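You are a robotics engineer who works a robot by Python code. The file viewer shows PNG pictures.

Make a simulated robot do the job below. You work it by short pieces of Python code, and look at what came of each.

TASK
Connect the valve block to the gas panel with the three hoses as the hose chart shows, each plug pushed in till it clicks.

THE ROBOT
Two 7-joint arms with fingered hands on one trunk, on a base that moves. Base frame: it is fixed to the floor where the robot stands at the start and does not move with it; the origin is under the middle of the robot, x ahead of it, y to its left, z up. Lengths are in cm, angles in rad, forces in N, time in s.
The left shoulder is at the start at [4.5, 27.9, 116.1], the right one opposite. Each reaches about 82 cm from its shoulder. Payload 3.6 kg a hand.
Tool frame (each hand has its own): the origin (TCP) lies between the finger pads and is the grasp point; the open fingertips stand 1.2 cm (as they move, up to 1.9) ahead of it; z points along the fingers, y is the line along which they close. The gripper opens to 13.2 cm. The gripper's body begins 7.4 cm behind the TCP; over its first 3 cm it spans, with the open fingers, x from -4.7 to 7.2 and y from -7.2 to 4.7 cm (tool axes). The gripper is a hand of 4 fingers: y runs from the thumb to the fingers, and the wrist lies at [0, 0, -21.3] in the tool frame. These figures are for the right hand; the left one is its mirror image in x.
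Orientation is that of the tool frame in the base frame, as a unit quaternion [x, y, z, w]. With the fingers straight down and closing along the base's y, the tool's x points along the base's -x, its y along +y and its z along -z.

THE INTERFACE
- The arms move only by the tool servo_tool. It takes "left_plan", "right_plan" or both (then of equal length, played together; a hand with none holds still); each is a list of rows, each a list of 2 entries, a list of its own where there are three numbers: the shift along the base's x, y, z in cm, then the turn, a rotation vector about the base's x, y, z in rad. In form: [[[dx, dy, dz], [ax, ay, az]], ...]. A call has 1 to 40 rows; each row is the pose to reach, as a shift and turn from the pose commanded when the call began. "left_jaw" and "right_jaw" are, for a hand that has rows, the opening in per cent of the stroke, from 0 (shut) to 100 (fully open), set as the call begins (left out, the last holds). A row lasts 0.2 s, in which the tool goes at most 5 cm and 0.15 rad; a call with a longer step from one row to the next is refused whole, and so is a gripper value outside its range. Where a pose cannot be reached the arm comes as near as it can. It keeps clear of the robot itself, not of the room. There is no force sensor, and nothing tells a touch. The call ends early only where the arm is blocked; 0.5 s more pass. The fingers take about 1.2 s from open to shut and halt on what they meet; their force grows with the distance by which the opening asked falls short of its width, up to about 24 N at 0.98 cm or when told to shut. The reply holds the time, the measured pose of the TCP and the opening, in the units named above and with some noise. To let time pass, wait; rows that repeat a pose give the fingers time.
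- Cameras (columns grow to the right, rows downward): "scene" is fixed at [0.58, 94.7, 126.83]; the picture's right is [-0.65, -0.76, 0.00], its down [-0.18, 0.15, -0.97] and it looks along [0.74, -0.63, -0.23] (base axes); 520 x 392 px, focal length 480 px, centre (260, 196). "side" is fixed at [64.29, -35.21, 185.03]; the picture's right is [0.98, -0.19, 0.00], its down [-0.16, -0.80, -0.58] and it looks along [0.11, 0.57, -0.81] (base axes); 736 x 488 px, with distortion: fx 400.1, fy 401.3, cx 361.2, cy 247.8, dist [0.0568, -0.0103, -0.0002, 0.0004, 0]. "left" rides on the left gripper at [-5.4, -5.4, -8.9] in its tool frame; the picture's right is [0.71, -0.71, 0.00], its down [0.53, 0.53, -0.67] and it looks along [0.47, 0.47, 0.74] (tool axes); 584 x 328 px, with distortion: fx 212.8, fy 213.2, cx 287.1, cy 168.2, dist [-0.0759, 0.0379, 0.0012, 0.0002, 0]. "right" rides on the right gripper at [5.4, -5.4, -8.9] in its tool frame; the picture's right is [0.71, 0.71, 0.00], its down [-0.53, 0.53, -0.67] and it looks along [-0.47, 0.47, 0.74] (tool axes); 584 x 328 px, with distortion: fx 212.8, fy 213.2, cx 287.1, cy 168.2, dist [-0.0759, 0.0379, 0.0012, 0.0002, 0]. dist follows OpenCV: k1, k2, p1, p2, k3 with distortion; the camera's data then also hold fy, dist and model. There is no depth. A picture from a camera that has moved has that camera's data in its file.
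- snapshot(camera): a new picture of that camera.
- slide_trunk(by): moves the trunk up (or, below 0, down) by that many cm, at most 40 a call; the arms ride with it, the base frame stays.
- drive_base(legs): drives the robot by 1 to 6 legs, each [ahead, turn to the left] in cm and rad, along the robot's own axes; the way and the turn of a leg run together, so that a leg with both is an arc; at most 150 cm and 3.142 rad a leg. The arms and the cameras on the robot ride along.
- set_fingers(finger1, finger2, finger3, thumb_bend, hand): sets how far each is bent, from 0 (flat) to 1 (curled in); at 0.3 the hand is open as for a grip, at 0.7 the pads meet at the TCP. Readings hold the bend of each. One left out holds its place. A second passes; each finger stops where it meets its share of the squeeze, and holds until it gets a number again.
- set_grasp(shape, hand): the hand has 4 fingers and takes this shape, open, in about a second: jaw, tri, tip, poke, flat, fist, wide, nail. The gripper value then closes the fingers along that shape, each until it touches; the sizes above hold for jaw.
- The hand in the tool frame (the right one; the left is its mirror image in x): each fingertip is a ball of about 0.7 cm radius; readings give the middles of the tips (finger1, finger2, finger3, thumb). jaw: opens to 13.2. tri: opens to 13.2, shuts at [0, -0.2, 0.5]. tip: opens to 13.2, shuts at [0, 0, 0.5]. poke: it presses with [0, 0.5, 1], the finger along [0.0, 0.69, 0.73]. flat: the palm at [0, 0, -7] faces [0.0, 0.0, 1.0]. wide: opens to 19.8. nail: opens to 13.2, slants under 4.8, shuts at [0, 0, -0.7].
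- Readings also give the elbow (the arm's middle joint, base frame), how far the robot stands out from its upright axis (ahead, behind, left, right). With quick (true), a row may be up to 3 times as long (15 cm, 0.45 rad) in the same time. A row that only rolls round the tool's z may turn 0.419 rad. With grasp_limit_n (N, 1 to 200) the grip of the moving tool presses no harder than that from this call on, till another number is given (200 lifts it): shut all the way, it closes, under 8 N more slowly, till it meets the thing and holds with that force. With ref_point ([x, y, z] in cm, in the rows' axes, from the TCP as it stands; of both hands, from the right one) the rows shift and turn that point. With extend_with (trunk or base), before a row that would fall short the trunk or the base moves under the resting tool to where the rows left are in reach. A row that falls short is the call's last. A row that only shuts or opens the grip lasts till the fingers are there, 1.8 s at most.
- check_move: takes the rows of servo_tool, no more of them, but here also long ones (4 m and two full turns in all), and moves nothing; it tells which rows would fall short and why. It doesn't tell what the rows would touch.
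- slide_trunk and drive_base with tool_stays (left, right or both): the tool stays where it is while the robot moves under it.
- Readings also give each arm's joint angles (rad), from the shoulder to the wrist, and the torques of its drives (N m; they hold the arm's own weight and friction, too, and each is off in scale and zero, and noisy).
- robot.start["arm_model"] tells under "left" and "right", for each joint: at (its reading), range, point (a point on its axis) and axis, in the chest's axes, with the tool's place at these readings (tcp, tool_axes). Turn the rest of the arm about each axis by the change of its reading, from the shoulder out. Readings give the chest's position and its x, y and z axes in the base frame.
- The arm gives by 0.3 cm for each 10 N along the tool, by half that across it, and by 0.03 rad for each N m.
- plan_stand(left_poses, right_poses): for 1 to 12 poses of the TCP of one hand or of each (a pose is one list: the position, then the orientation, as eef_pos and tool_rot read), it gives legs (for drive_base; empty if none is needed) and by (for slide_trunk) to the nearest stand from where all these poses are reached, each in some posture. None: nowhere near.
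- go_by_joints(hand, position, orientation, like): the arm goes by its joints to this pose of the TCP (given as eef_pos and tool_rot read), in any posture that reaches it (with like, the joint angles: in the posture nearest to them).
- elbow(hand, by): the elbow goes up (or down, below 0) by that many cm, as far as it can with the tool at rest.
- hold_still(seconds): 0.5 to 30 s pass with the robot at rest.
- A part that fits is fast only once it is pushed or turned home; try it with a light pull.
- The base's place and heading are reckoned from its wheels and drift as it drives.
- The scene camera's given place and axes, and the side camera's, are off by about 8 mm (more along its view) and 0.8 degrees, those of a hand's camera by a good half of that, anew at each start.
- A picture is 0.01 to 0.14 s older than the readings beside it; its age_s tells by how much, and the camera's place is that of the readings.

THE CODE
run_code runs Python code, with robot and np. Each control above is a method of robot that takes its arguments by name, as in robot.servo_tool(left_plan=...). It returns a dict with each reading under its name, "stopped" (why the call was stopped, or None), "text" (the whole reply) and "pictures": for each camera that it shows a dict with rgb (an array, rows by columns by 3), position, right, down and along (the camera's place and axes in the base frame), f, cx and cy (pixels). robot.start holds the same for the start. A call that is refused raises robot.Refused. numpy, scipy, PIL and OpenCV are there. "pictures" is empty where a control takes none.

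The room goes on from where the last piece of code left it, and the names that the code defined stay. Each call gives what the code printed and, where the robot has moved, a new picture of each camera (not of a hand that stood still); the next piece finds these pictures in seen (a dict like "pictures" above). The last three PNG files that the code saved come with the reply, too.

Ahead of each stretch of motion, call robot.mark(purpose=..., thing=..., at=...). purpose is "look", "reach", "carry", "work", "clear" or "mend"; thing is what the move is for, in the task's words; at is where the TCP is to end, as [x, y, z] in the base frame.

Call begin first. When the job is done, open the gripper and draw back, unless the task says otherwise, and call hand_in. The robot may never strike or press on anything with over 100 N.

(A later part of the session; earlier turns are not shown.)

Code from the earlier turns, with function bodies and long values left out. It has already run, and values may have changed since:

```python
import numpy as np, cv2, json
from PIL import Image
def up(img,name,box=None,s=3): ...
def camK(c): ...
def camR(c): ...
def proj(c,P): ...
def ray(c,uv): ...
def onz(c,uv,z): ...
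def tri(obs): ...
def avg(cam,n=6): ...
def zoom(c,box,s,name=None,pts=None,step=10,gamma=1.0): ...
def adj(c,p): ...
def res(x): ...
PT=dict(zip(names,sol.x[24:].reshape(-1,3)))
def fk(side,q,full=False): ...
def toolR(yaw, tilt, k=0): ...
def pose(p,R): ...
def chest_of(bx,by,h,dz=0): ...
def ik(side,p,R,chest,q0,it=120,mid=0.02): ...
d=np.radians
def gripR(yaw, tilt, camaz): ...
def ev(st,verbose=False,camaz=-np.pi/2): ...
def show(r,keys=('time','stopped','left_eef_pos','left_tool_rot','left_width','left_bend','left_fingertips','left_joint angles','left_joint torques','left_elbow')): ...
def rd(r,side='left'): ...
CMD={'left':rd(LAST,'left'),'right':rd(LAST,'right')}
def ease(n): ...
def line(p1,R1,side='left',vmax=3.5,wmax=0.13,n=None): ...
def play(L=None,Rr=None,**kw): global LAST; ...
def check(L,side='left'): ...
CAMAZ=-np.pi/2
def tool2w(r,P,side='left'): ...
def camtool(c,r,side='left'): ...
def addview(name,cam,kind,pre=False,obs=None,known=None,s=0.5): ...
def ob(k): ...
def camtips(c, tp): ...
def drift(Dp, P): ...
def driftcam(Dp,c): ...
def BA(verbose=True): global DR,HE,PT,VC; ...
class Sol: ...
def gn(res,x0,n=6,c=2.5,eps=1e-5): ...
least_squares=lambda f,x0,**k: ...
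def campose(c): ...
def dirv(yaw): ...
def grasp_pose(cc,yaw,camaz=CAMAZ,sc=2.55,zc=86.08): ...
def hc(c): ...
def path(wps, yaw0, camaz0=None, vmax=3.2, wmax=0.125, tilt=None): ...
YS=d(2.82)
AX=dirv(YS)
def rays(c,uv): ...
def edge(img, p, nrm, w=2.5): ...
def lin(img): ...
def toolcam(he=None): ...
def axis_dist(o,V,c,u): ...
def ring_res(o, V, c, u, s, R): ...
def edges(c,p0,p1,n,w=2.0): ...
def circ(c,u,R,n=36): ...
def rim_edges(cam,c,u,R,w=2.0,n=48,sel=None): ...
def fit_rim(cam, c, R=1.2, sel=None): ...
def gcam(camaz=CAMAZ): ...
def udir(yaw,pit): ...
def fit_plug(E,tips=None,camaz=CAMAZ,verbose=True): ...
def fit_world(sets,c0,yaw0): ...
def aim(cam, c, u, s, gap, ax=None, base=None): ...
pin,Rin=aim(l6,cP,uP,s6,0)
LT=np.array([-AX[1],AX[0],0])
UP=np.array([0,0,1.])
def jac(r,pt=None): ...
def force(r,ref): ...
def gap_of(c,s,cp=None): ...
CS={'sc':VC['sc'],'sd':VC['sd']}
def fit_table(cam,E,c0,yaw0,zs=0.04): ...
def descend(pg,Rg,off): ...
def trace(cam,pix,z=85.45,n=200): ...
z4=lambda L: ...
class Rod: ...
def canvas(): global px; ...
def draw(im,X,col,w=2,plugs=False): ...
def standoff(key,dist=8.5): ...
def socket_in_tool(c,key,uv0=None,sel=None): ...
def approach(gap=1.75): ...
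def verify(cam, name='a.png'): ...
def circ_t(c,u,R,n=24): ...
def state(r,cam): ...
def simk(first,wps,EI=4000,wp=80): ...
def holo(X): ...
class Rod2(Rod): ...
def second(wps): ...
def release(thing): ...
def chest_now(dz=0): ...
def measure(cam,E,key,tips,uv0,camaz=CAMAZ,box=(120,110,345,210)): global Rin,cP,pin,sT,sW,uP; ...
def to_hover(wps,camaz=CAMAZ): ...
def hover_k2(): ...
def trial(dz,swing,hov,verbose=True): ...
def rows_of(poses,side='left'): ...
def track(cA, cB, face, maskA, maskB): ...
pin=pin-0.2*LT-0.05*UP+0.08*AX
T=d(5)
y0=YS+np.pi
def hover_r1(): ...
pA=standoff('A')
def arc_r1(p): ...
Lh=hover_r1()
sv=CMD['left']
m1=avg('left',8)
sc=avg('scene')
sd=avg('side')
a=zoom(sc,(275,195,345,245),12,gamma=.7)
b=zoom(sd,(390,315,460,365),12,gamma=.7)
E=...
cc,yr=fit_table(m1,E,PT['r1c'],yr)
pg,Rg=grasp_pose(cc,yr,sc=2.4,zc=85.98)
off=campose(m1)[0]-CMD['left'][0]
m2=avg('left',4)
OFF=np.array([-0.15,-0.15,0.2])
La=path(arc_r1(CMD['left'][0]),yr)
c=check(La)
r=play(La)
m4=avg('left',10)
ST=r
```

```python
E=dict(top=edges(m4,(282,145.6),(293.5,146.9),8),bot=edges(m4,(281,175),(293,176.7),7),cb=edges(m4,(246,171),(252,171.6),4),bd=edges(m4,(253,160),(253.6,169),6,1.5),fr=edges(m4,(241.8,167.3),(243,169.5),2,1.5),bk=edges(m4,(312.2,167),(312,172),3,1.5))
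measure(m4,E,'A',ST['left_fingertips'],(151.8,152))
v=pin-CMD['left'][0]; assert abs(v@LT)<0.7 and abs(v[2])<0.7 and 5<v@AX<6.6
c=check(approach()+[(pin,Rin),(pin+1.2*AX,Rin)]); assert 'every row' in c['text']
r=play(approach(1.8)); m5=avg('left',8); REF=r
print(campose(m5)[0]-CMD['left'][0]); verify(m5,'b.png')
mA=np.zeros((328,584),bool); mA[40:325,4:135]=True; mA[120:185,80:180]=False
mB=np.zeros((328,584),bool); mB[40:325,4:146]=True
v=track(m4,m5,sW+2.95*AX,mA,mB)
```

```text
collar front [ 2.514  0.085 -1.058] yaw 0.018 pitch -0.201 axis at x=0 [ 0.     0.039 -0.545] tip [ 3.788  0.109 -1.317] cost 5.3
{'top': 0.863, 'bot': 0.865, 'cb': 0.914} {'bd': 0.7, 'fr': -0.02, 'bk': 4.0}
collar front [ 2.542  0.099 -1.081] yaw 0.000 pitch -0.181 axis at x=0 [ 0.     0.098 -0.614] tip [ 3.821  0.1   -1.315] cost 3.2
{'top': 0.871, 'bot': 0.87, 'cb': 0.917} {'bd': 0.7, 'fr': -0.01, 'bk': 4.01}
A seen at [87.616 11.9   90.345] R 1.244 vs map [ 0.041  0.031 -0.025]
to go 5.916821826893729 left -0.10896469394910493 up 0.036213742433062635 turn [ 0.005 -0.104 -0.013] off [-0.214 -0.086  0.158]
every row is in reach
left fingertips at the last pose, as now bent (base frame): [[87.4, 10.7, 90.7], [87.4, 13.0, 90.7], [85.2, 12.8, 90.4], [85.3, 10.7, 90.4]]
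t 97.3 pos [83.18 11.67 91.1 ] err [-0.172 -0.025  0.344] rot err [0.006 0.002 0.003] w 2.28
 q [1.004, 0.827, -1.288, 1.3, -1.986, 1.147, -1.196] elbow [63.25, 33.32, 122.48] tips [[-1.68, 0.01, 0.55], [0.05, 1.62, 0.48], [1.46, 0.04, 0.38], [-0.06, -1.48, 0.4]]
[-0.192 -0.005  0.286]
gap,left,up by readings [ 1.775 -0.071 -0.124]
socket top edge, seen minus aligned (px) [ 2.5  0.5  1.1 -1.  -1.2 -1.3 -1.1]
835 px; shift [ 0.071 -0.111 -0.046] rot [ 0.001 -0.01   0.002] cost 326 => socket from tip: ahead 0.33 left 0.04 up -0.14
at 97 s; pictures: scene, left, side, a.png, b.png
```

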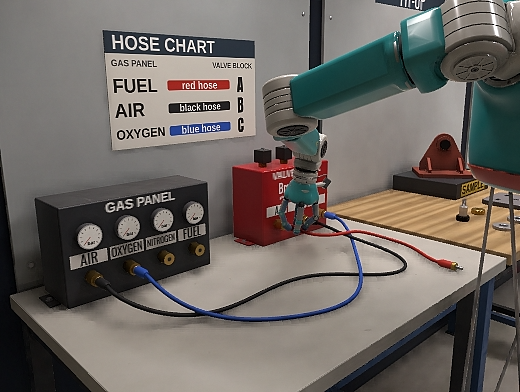

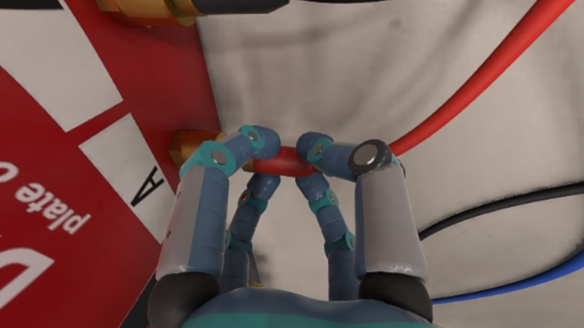

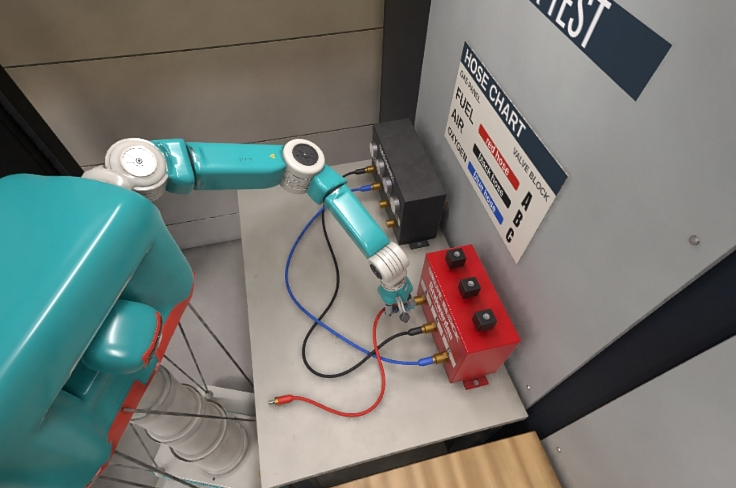

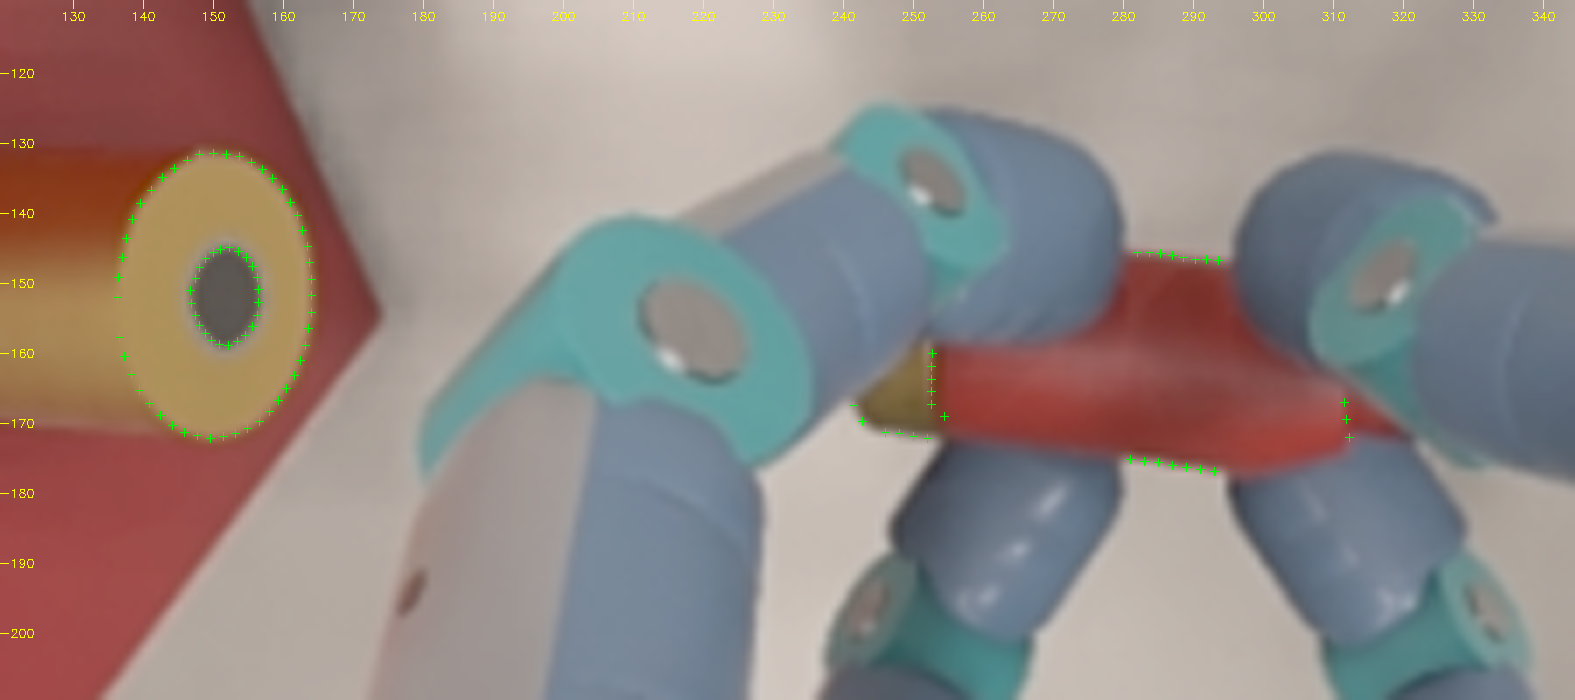

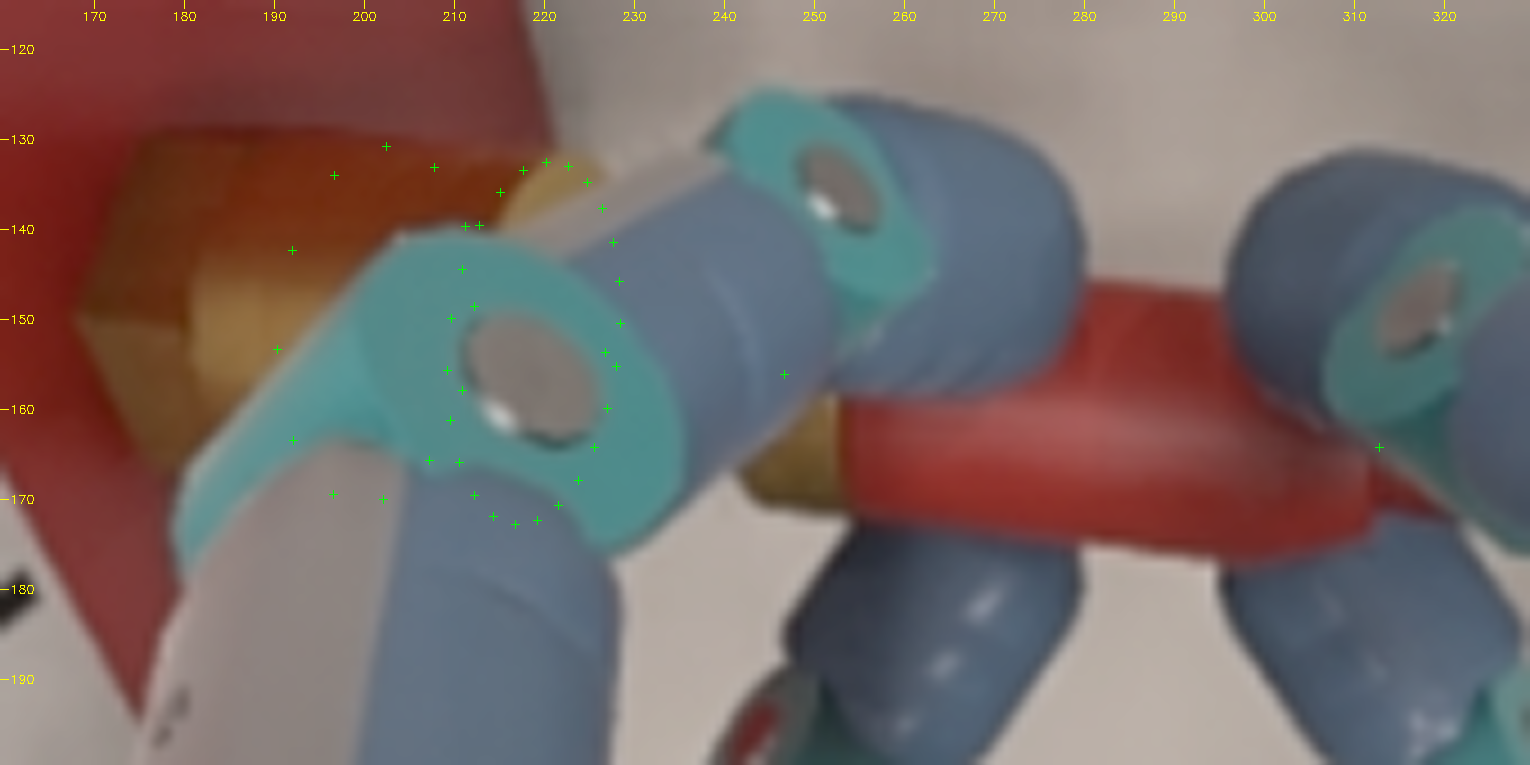

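```python
pin=pin-0.12*UP
robot.mark(purpose='work',thing='red hose plug into socket A',at=[float(v) for v in pin])
r=play([(pin-AX*g,Rin) for g in (1.6,1.3,0.9,0.55,0.25)])
m6=avg('left',6); state(r,m6)
zoom(m6,(120,110,345,210),5,'a.png')
```

```text
t 98.8 pos [84.22 11.59 91.08] err [-0.68  -0.181  0.444] rot err [0.003 0.006 0.003] w 2.28
 q [1.012, 0.801, -1.286, 1.225, -1.963, 1.136, -1.246] elbow [63.44, 32.37, 122.53] tips [[-1.68, 0.01, 0.55], [0.05, 1.62, 0.48], [1.46, 0.04, 0.38], [-0.06, -1.48, 0.4]]
gap,left,up [0.745 0.139 0.008] force along 10.8 left -0.8 up -3.2
at 99 s; pictures: scene, left, side, a.png
```

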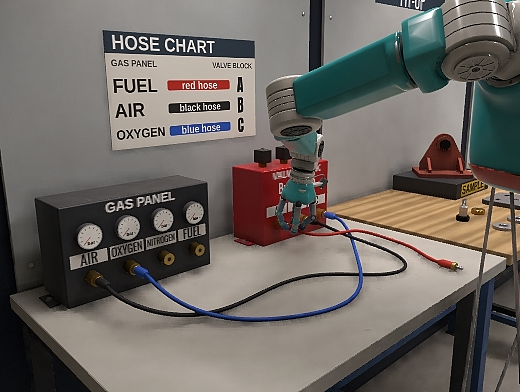

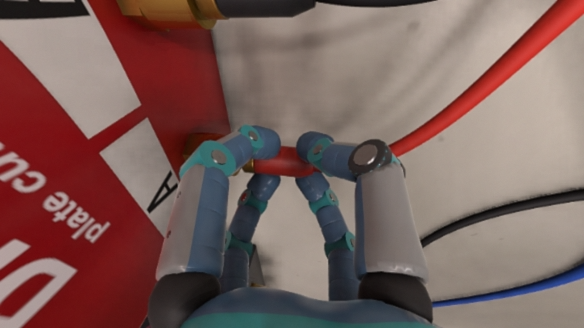

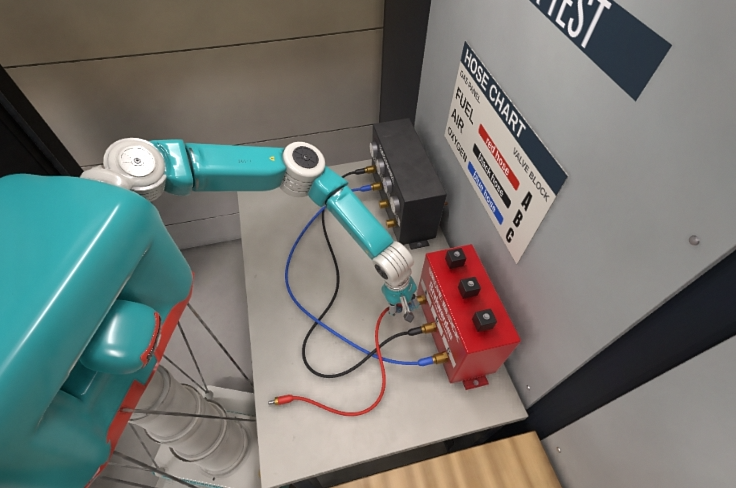

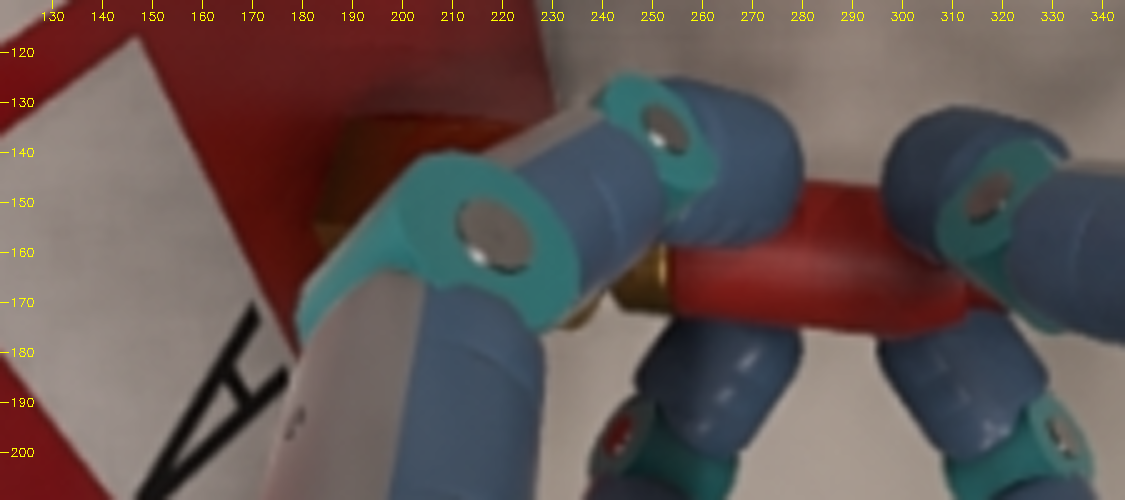

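```python
r=play([(pin-AX*g+LT*l,Rin) for g,l in ((-0.1,0.08),(-0.5,0.14),(-0.85,0.19),(-1.1,0.22))])
m7=avg('left',6); state(r,m7)
zoom(m7,(120,110,345,210),5,'a.png')
```

```text
t 99.9 pos [84.78 11.7  90.99] err [-1.458 -0.357  0.354] rot err [ 0.003  0.015 -0.001] w 2.29
 q [1.019, 0.78, -1.281, 1.164, -1.936, 1.134, -1.3] elbow [63.58, 31.56, 122.28] tips [[-1.68, 0.01, 0.55], [0.05, 1.62, 0.48], [1.58, 0.02, 0.31], [-0.06, -1.48, 0.4]]
gap,left,up [ 0.266  0.023 -0.005] force along 26.1 left -0.2 up -8.0
at 100 s; pictures: scene, left, side, a.png
```

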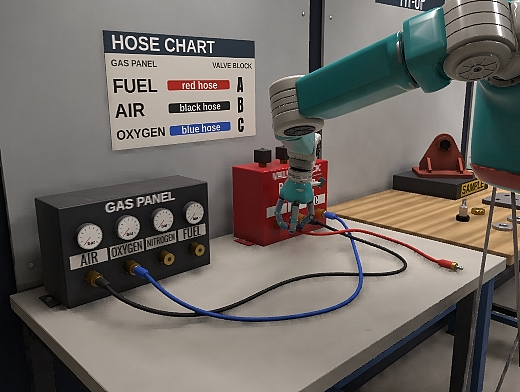

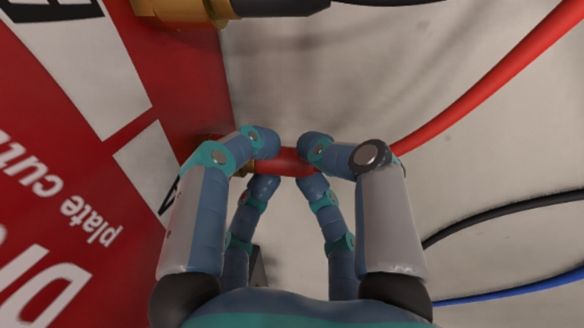

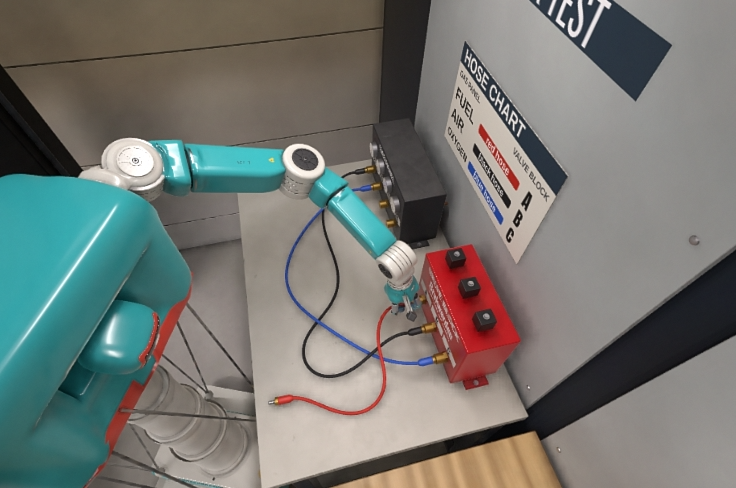

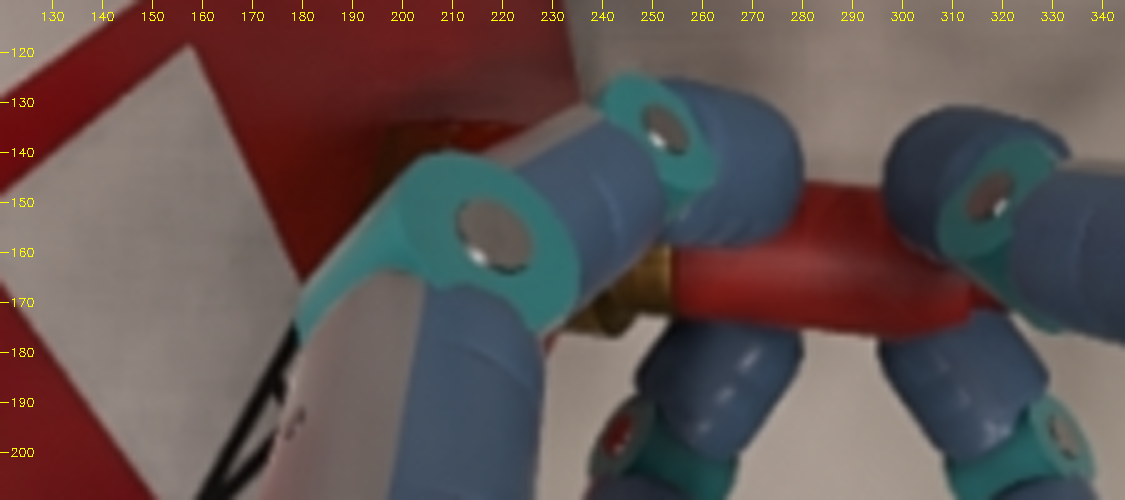

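```python
zoom(m7,(215,145,275,190),18,'a.png',gamma=0.6)
zoom(m6,(215,145,275,190),18,'b.png',gamma=0.6)
sd=avg('side',8)
zoom(sd,(385,280,465,370),11,'c.png',gamma=0.8)
```

```text
at 100 s; pictures: a.png, b.png, c.png
```

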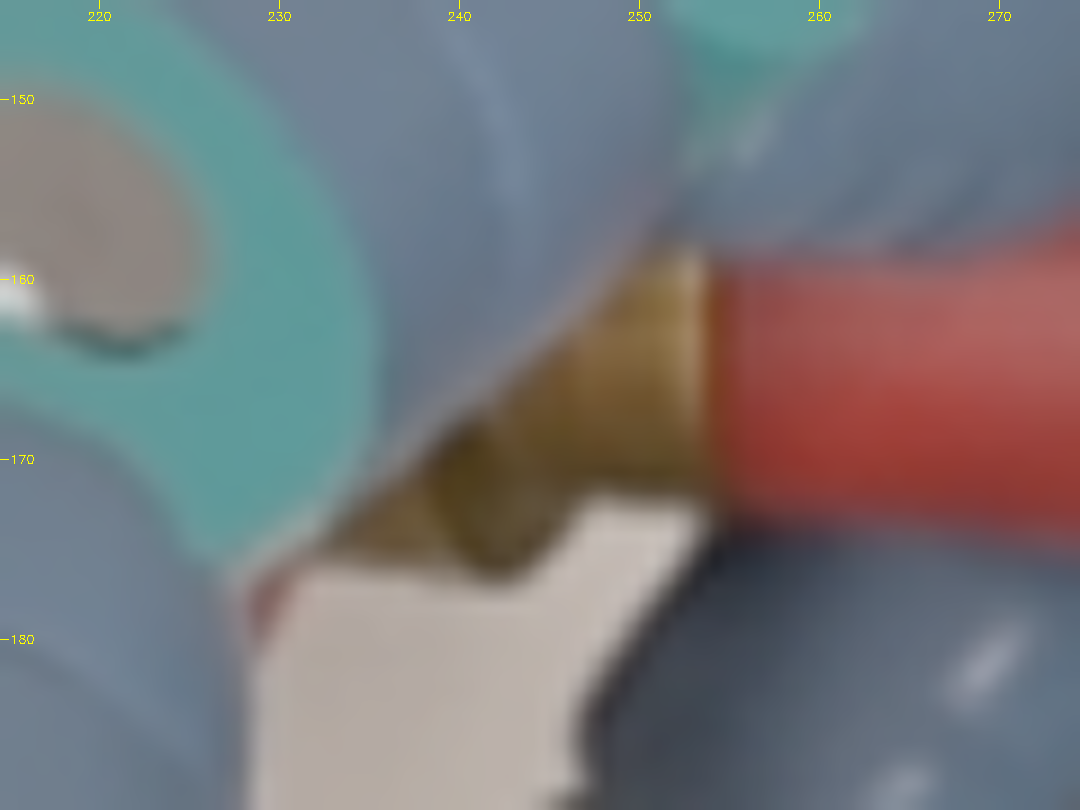

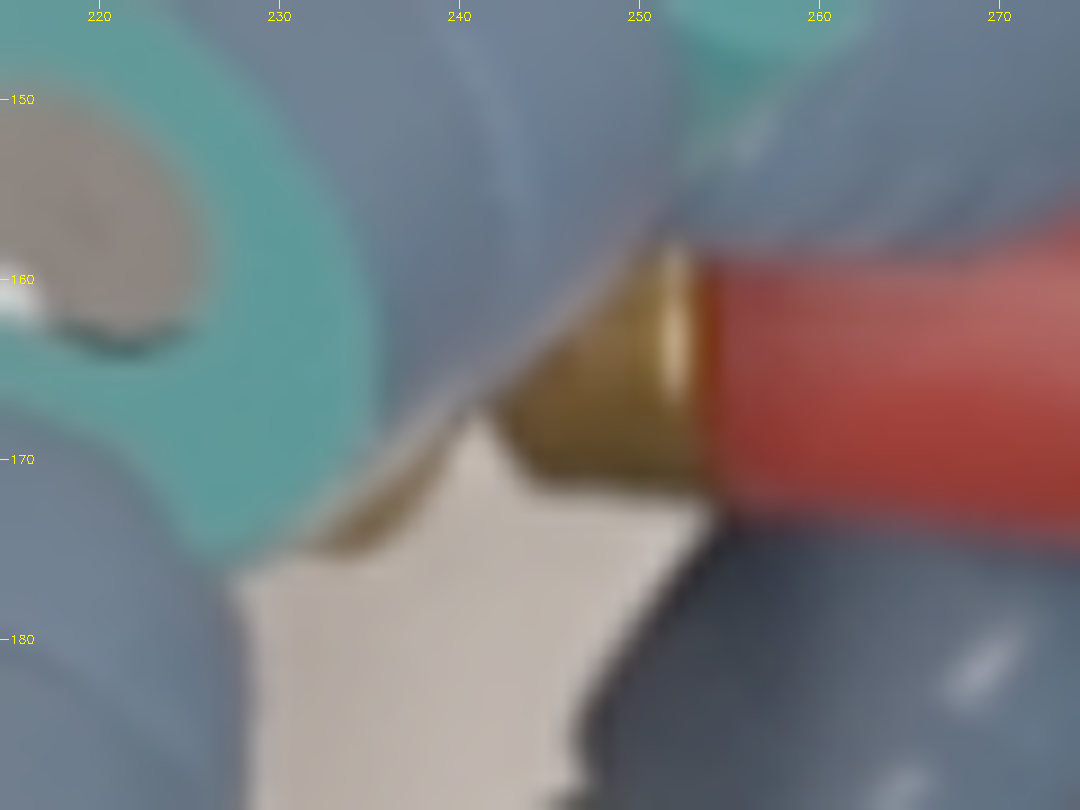

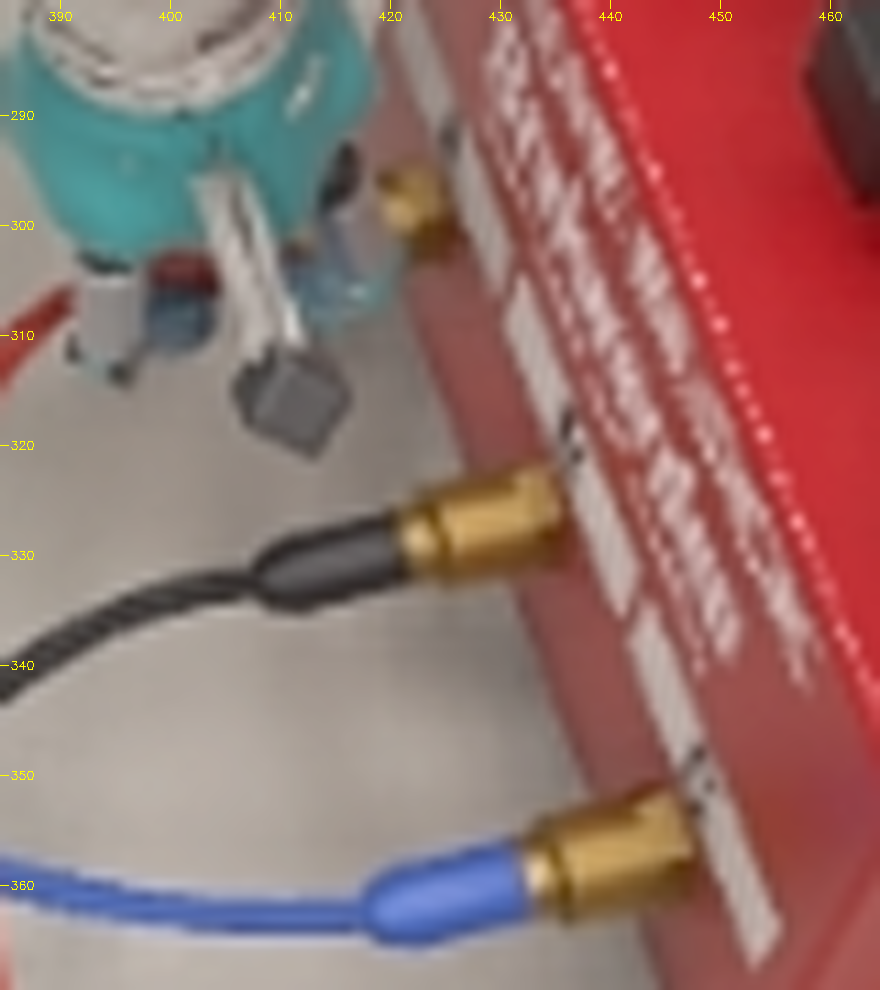

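```python
r=play([(pin-AX*g+LT*l,Rin) for g,l in ((-1.3,0.25),(-1.45,0.28))])
m8=avg('left',8); state(r,m8)
zoom(m8,(215,145,275,190),18,'a.png',gamma=0.6)
```

```text
t 100.5 pos [84.82 11.7  90.99] err [-1.764 -0.435  0.354] rot err [ 0.003  0.019 -0.003] w 2.29
 q [1.021, 0.773, -1.279, 1.148, -1.927, 1.134, -1.312] elbow [63.69, 31.57, 122.38] tips [[-1.68, 0.01, 0.55], [0.05, 1.62, 0.48], [1.58, 0.02, 0.31], [-0.06, -1.48, 0.4]]
gap,left,up [ 0.214  0.026 -0.116] force along 33.2 left -0.3 up -9.3
at 101 s; pictures: scene, side, a.png
```

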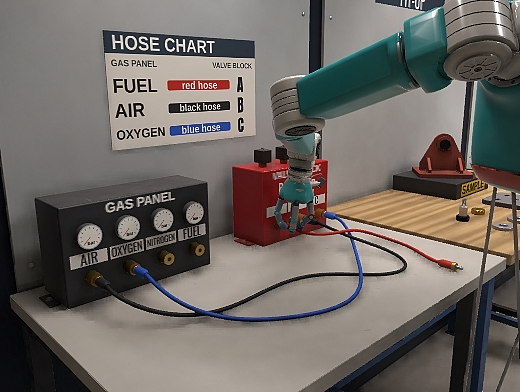

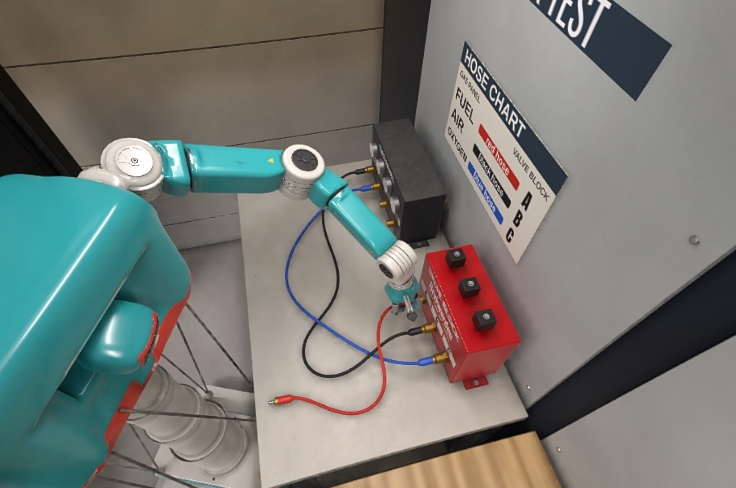

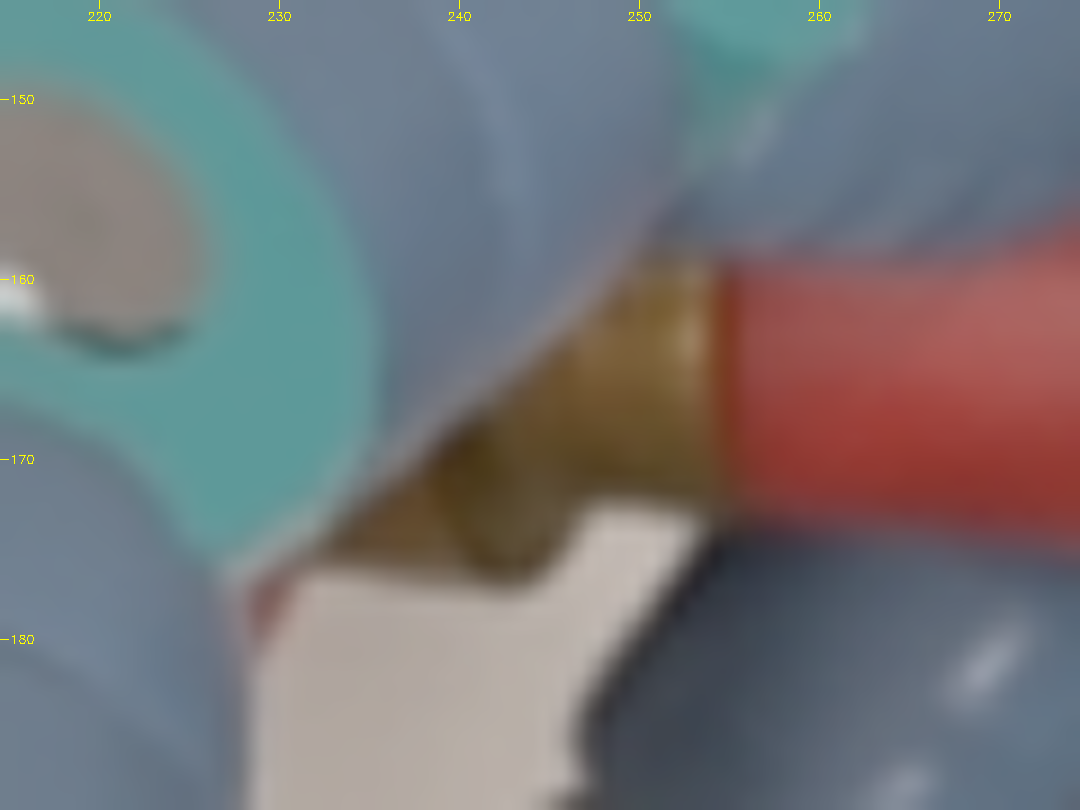

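```python
r=play([(pin-AX*g+LT*l,Rin) for g,l in ((-0.7,0.15),(0.0,0.05),(0.5,0.0),(0.85,-0.03))])
m9=avg('left',8); state(r,m9)
zoom(m9,(215,145,275,190),18,'a.png',gamma=0.6)
```

```text
t 101.6 pos [84.55 11.67 91.12] err [ 0.248 -0.042  0.484] rot err [ 0.003 -0.005  0.003] w 2.25
 q [1.014, 0.806, -1.286, 1.237, -1.976, 1.133, -1.236] elbow [63.47, 32.53, 122.53] tips [[-1.69, -0.02, 0.56], [0.05, 1.62, 0.48], [1.48, 0.01, 0.42], [-0.06, -1.48, 0.4]]
gap,left,up [ 0.371  0.049 -0.225] force along -8.3 left 0.5 up -1.8
at 102 s; pictures: scene, right, side, a.png
```

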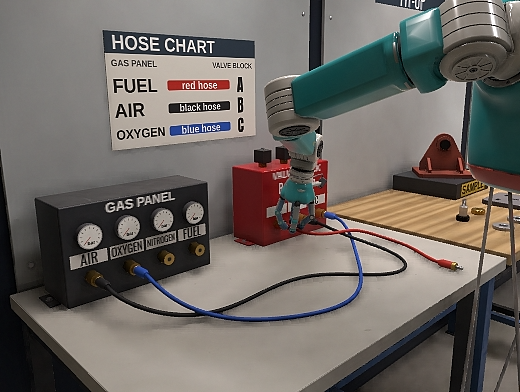

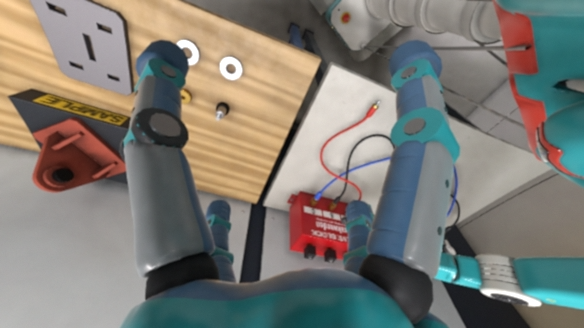

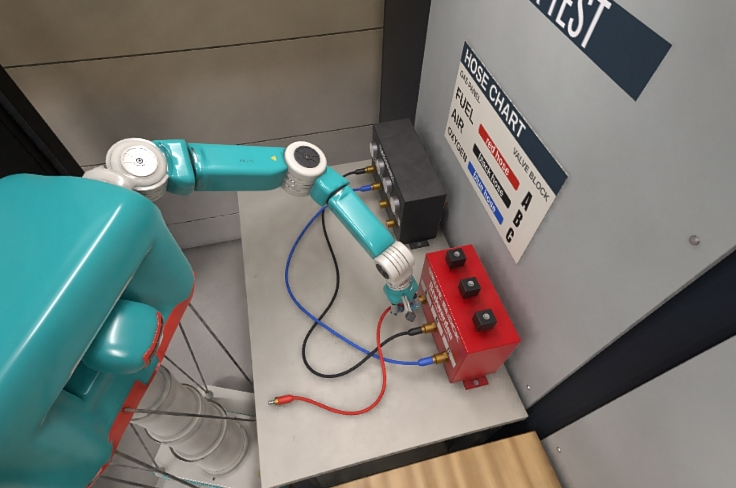

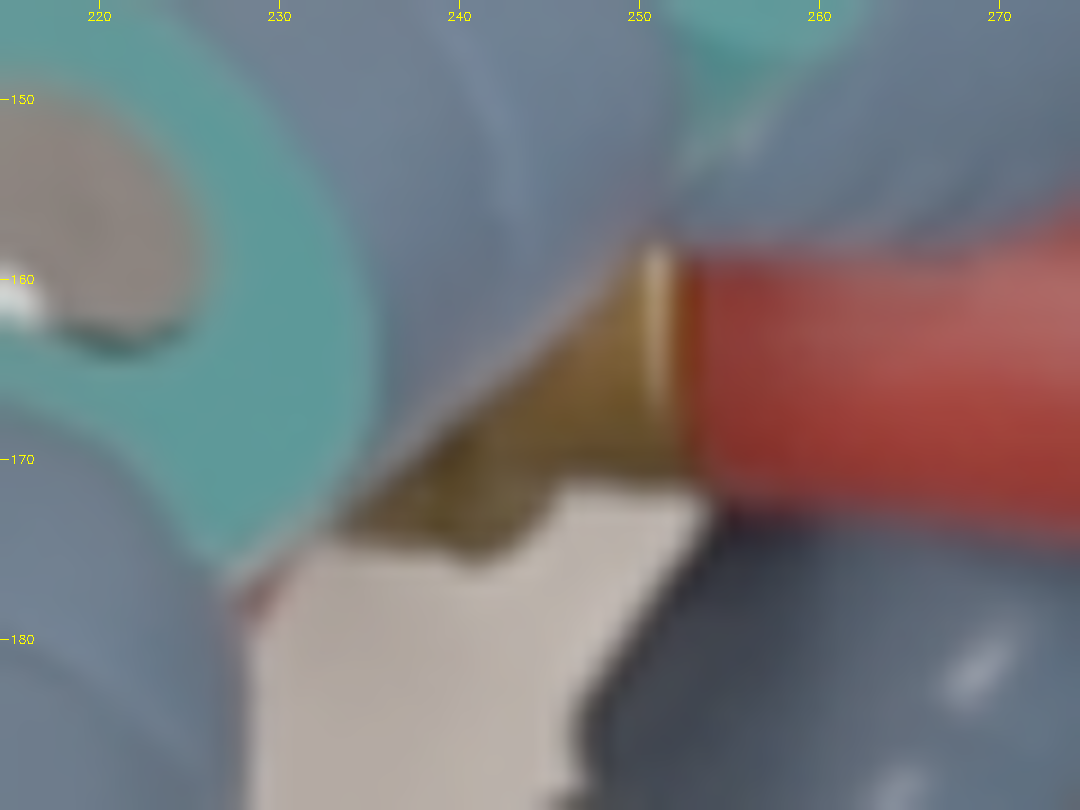

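```python
sd=avg('side',8); sc=avg('scene',8)
zoom(sd,(258,380,318,420),18,'a.png',step=5)
zoom(sc,(420,245,480,285),18,'b.png',step=5)
print(CAMAZ,T,YS,OFF)
```

```text
-1.5707963267948966 0.08726646259971647 0.04921828490624009 [-0.15 -0.15  0.2 ]
at 102 s; pictures: a.png, b.png
```

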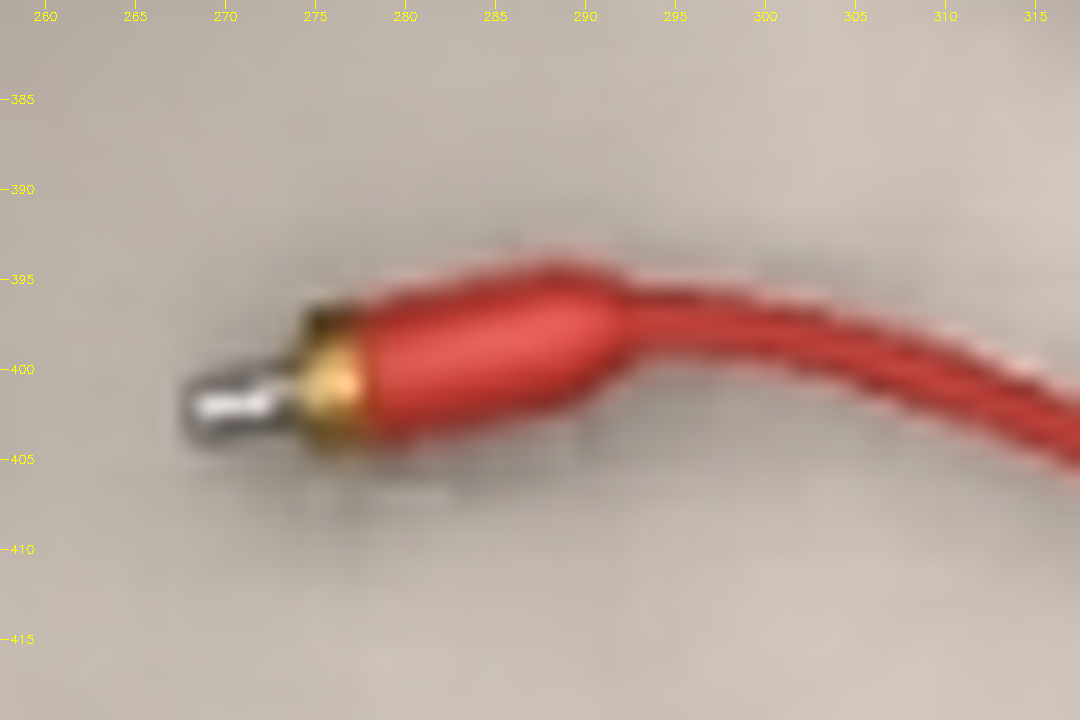

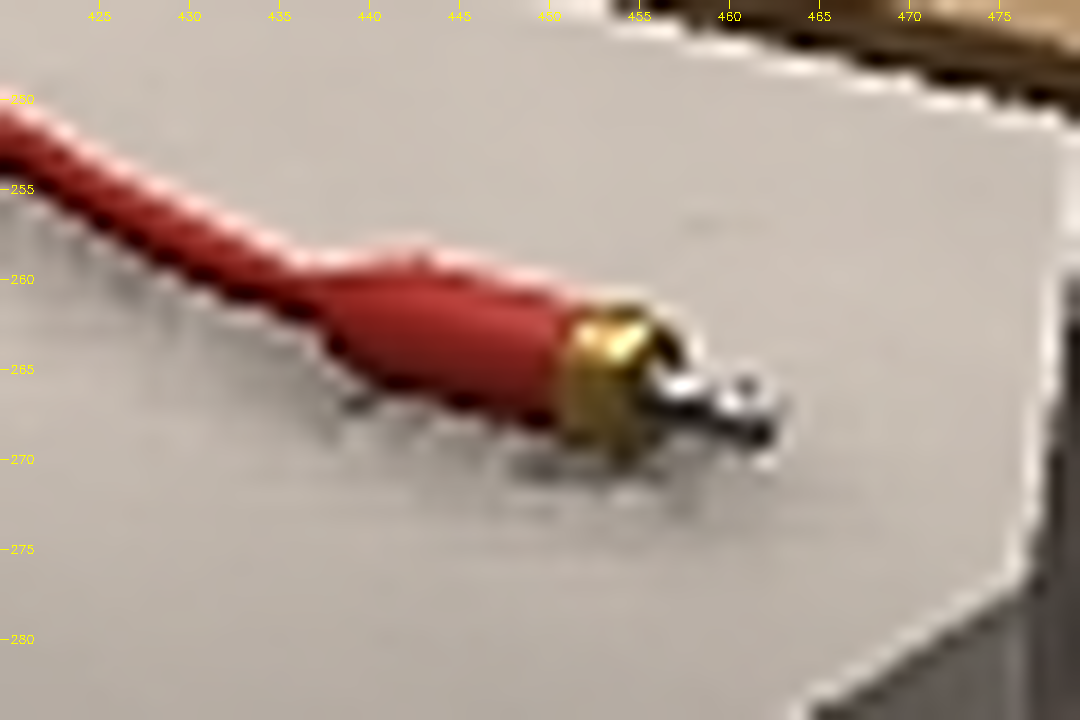

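```python
for nm,usc,usd in (('collar',(454,265.7),(276.3,400.6)),('back',(439,262),(291,397.8)),('tip',(462,267.6),(268.3,402.2))):
    print(nm,tri([(CS['sc'],usc),(CS['sd'],usd)]),onz(CS['sd'],usd,86.04),onz(CS['sc'],usc,86.04))
```

```text
collar (array([49.77 , -5.134, 85.988]), [array([-0.2, -0. ]), array([-0.1,  0.1])]) [49.811 -5.133 86.04 ] [49.674 -5.023 86.04 ]
back (array([53.283, -5.098, 85.843]), [array([0.3, 0. ]), array([ 0.2, -0.2])]) [53.253 -5.184 86.04 ] [53.083 -4.598 86.04 ]
tip (array([47.92 , -5.153, 86.085]), [array([-0.2, -0. ]), array([-0.2,  0.1])]) [47.952 -5.121 86.04 ] [47.934 -5.284 86.04 ]
at 102 s; pictures: none, as the robot has not moved
```

```python
cc=np.array([49.78,-5.13,86.04]); yaw=d(179.8)
pg,Rg=grasp_pose(cc,yaw,sc=2.4,zc=85.98); hov=pg+[0,0,5.5]-OFF
print(pg,hov)
keep=CMD['left']
Pa=to_hover([((75,8.5,95.5),d(48)),((60,-1,95),d(128)),(hov,yaw)])
print(len(Pa)); r=check(Pa)
for p,R in Pa[::3]: print(p, 'cam',p+R@np.array([-5.4,-5.4,-8.9]))
CMD['left']=(pg,Rg)
Pb=path([(pg+[0,0.3,4],yaw-d(3)),((54,6,94),d(115)),((58,22,95),d(75)),((67,35,93),d(28)),(standoff('FUEL')-OFF,YS)],yaw)
CMD['left']=keep
print(len(Pb))
r=check(Pa[::2]+[Pa[-1],(pg,Rg)]+Pb[::2]+[Pb[-1]])
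```

```text
[51.876 -5.137 86.508] [52.026 -4.987 91.808]
29
every row is in reach
left fingertips at the last pose, as now bent (base frame): [[50.6, -3.9, 91.6], [50.6, -6.3, 91.6], [52.9, -6.1, 91.5], [52.9, -4.0, 91.5]]
[84.194 11.712 91.418] cam [ 82.792   4.013 100.152]
[80.959 11.002 94.733] cam [ 81.126   3.195 103.483]
[77.306  9.529 95.391] cam [ 80.381   2.375 104.161]
[73.434  7.723 95.494] cam [ 78.955   2.262 104.282]
[69.32   5.209 95.43 ] cam [ 76.469   2.227 104.234]
[65.267  2.403 95.295] cam [ 72.996   2.324 104.115]
[61.417 -0.172 95.095] cam [ 68.594   2.652 103.929]
[57.875 -2.145 94.617] cam [ 63.456   3.158 103.463]
[54.589 -3.813 93.26 ] cam [ 57.763   3.186 102.118]
[52.276 -4.879 91.956] cam [ 53.323   2.726 100.821]
29
every row is in reach
left fingertips at the last pose, as now bent (base frame): [[79.3, 37.2, 90.6], [79.2, 39.6, 90.6], [76.9, 39.3, 90.5], [77.0, 37.2, 90.5]]
at 102 s; pictures: scene, side
```

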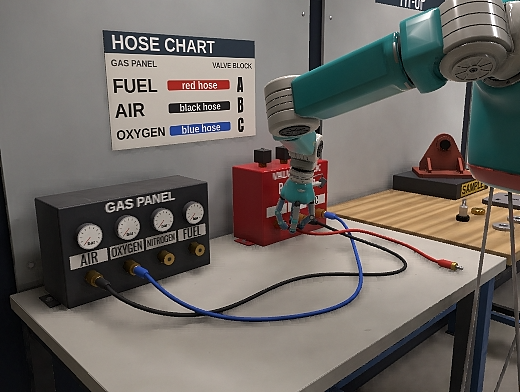

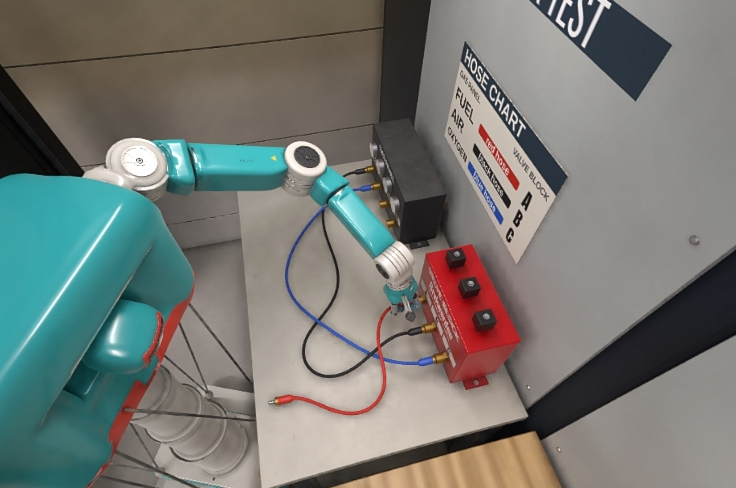

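```python
release('red hose plug in socket A')
robot.mark(purpose='reach',thing='free plug of the red hose',at=[float(v) for v in pg])
Pa=to_hover([((75,8.5,95.5),d(48)),((60,-1,95),d(128)),(hov,yaw)])
r=play(Pa)
m1=avg('left',8)
zoom(m1,(220,70,350,170),8,'a.png',gamma=0.8)
sd=avg('side',8); zoom(sd,(385,280,465,370),11,'c.png',gamma=0.8)
```

```text
t 102.6 pos [84.66 11.65 90.93] err [-0.14  -0.116  0.294] rot err [0.004 0.001 0.001] w 4.21
 q [1.014, 0.796, -1.286, 1.213, -1.965, 1.131, -1.253] elbow [63.61, 32.68, 122.6] tips [[-2.78, -0.09, 0.6], [-0.02, 2.94, 0.58], [2.8, -0.01, 0.52], [-0.04, -2.82, 0.53]]
t 108.9 pos [51.86 -5.04 92.01] err [-0.166 -0.053  0.202] rot err [0.003 0.003 0.002] w 4.15
 q [0.714, 0.326, -1.073, 1.81, -2.26, 1.749, 2.527] elbow [56.26, 23.57, 109.9] tips [[-2.67, 0.03, 0.46], [-0.02, 2.77, 0.45], [2.69, 0.07, 0.48], [-0.04, -2.66, 0.55]]
at 109 s; pictures: scene, left, side, a.png, c.png
```

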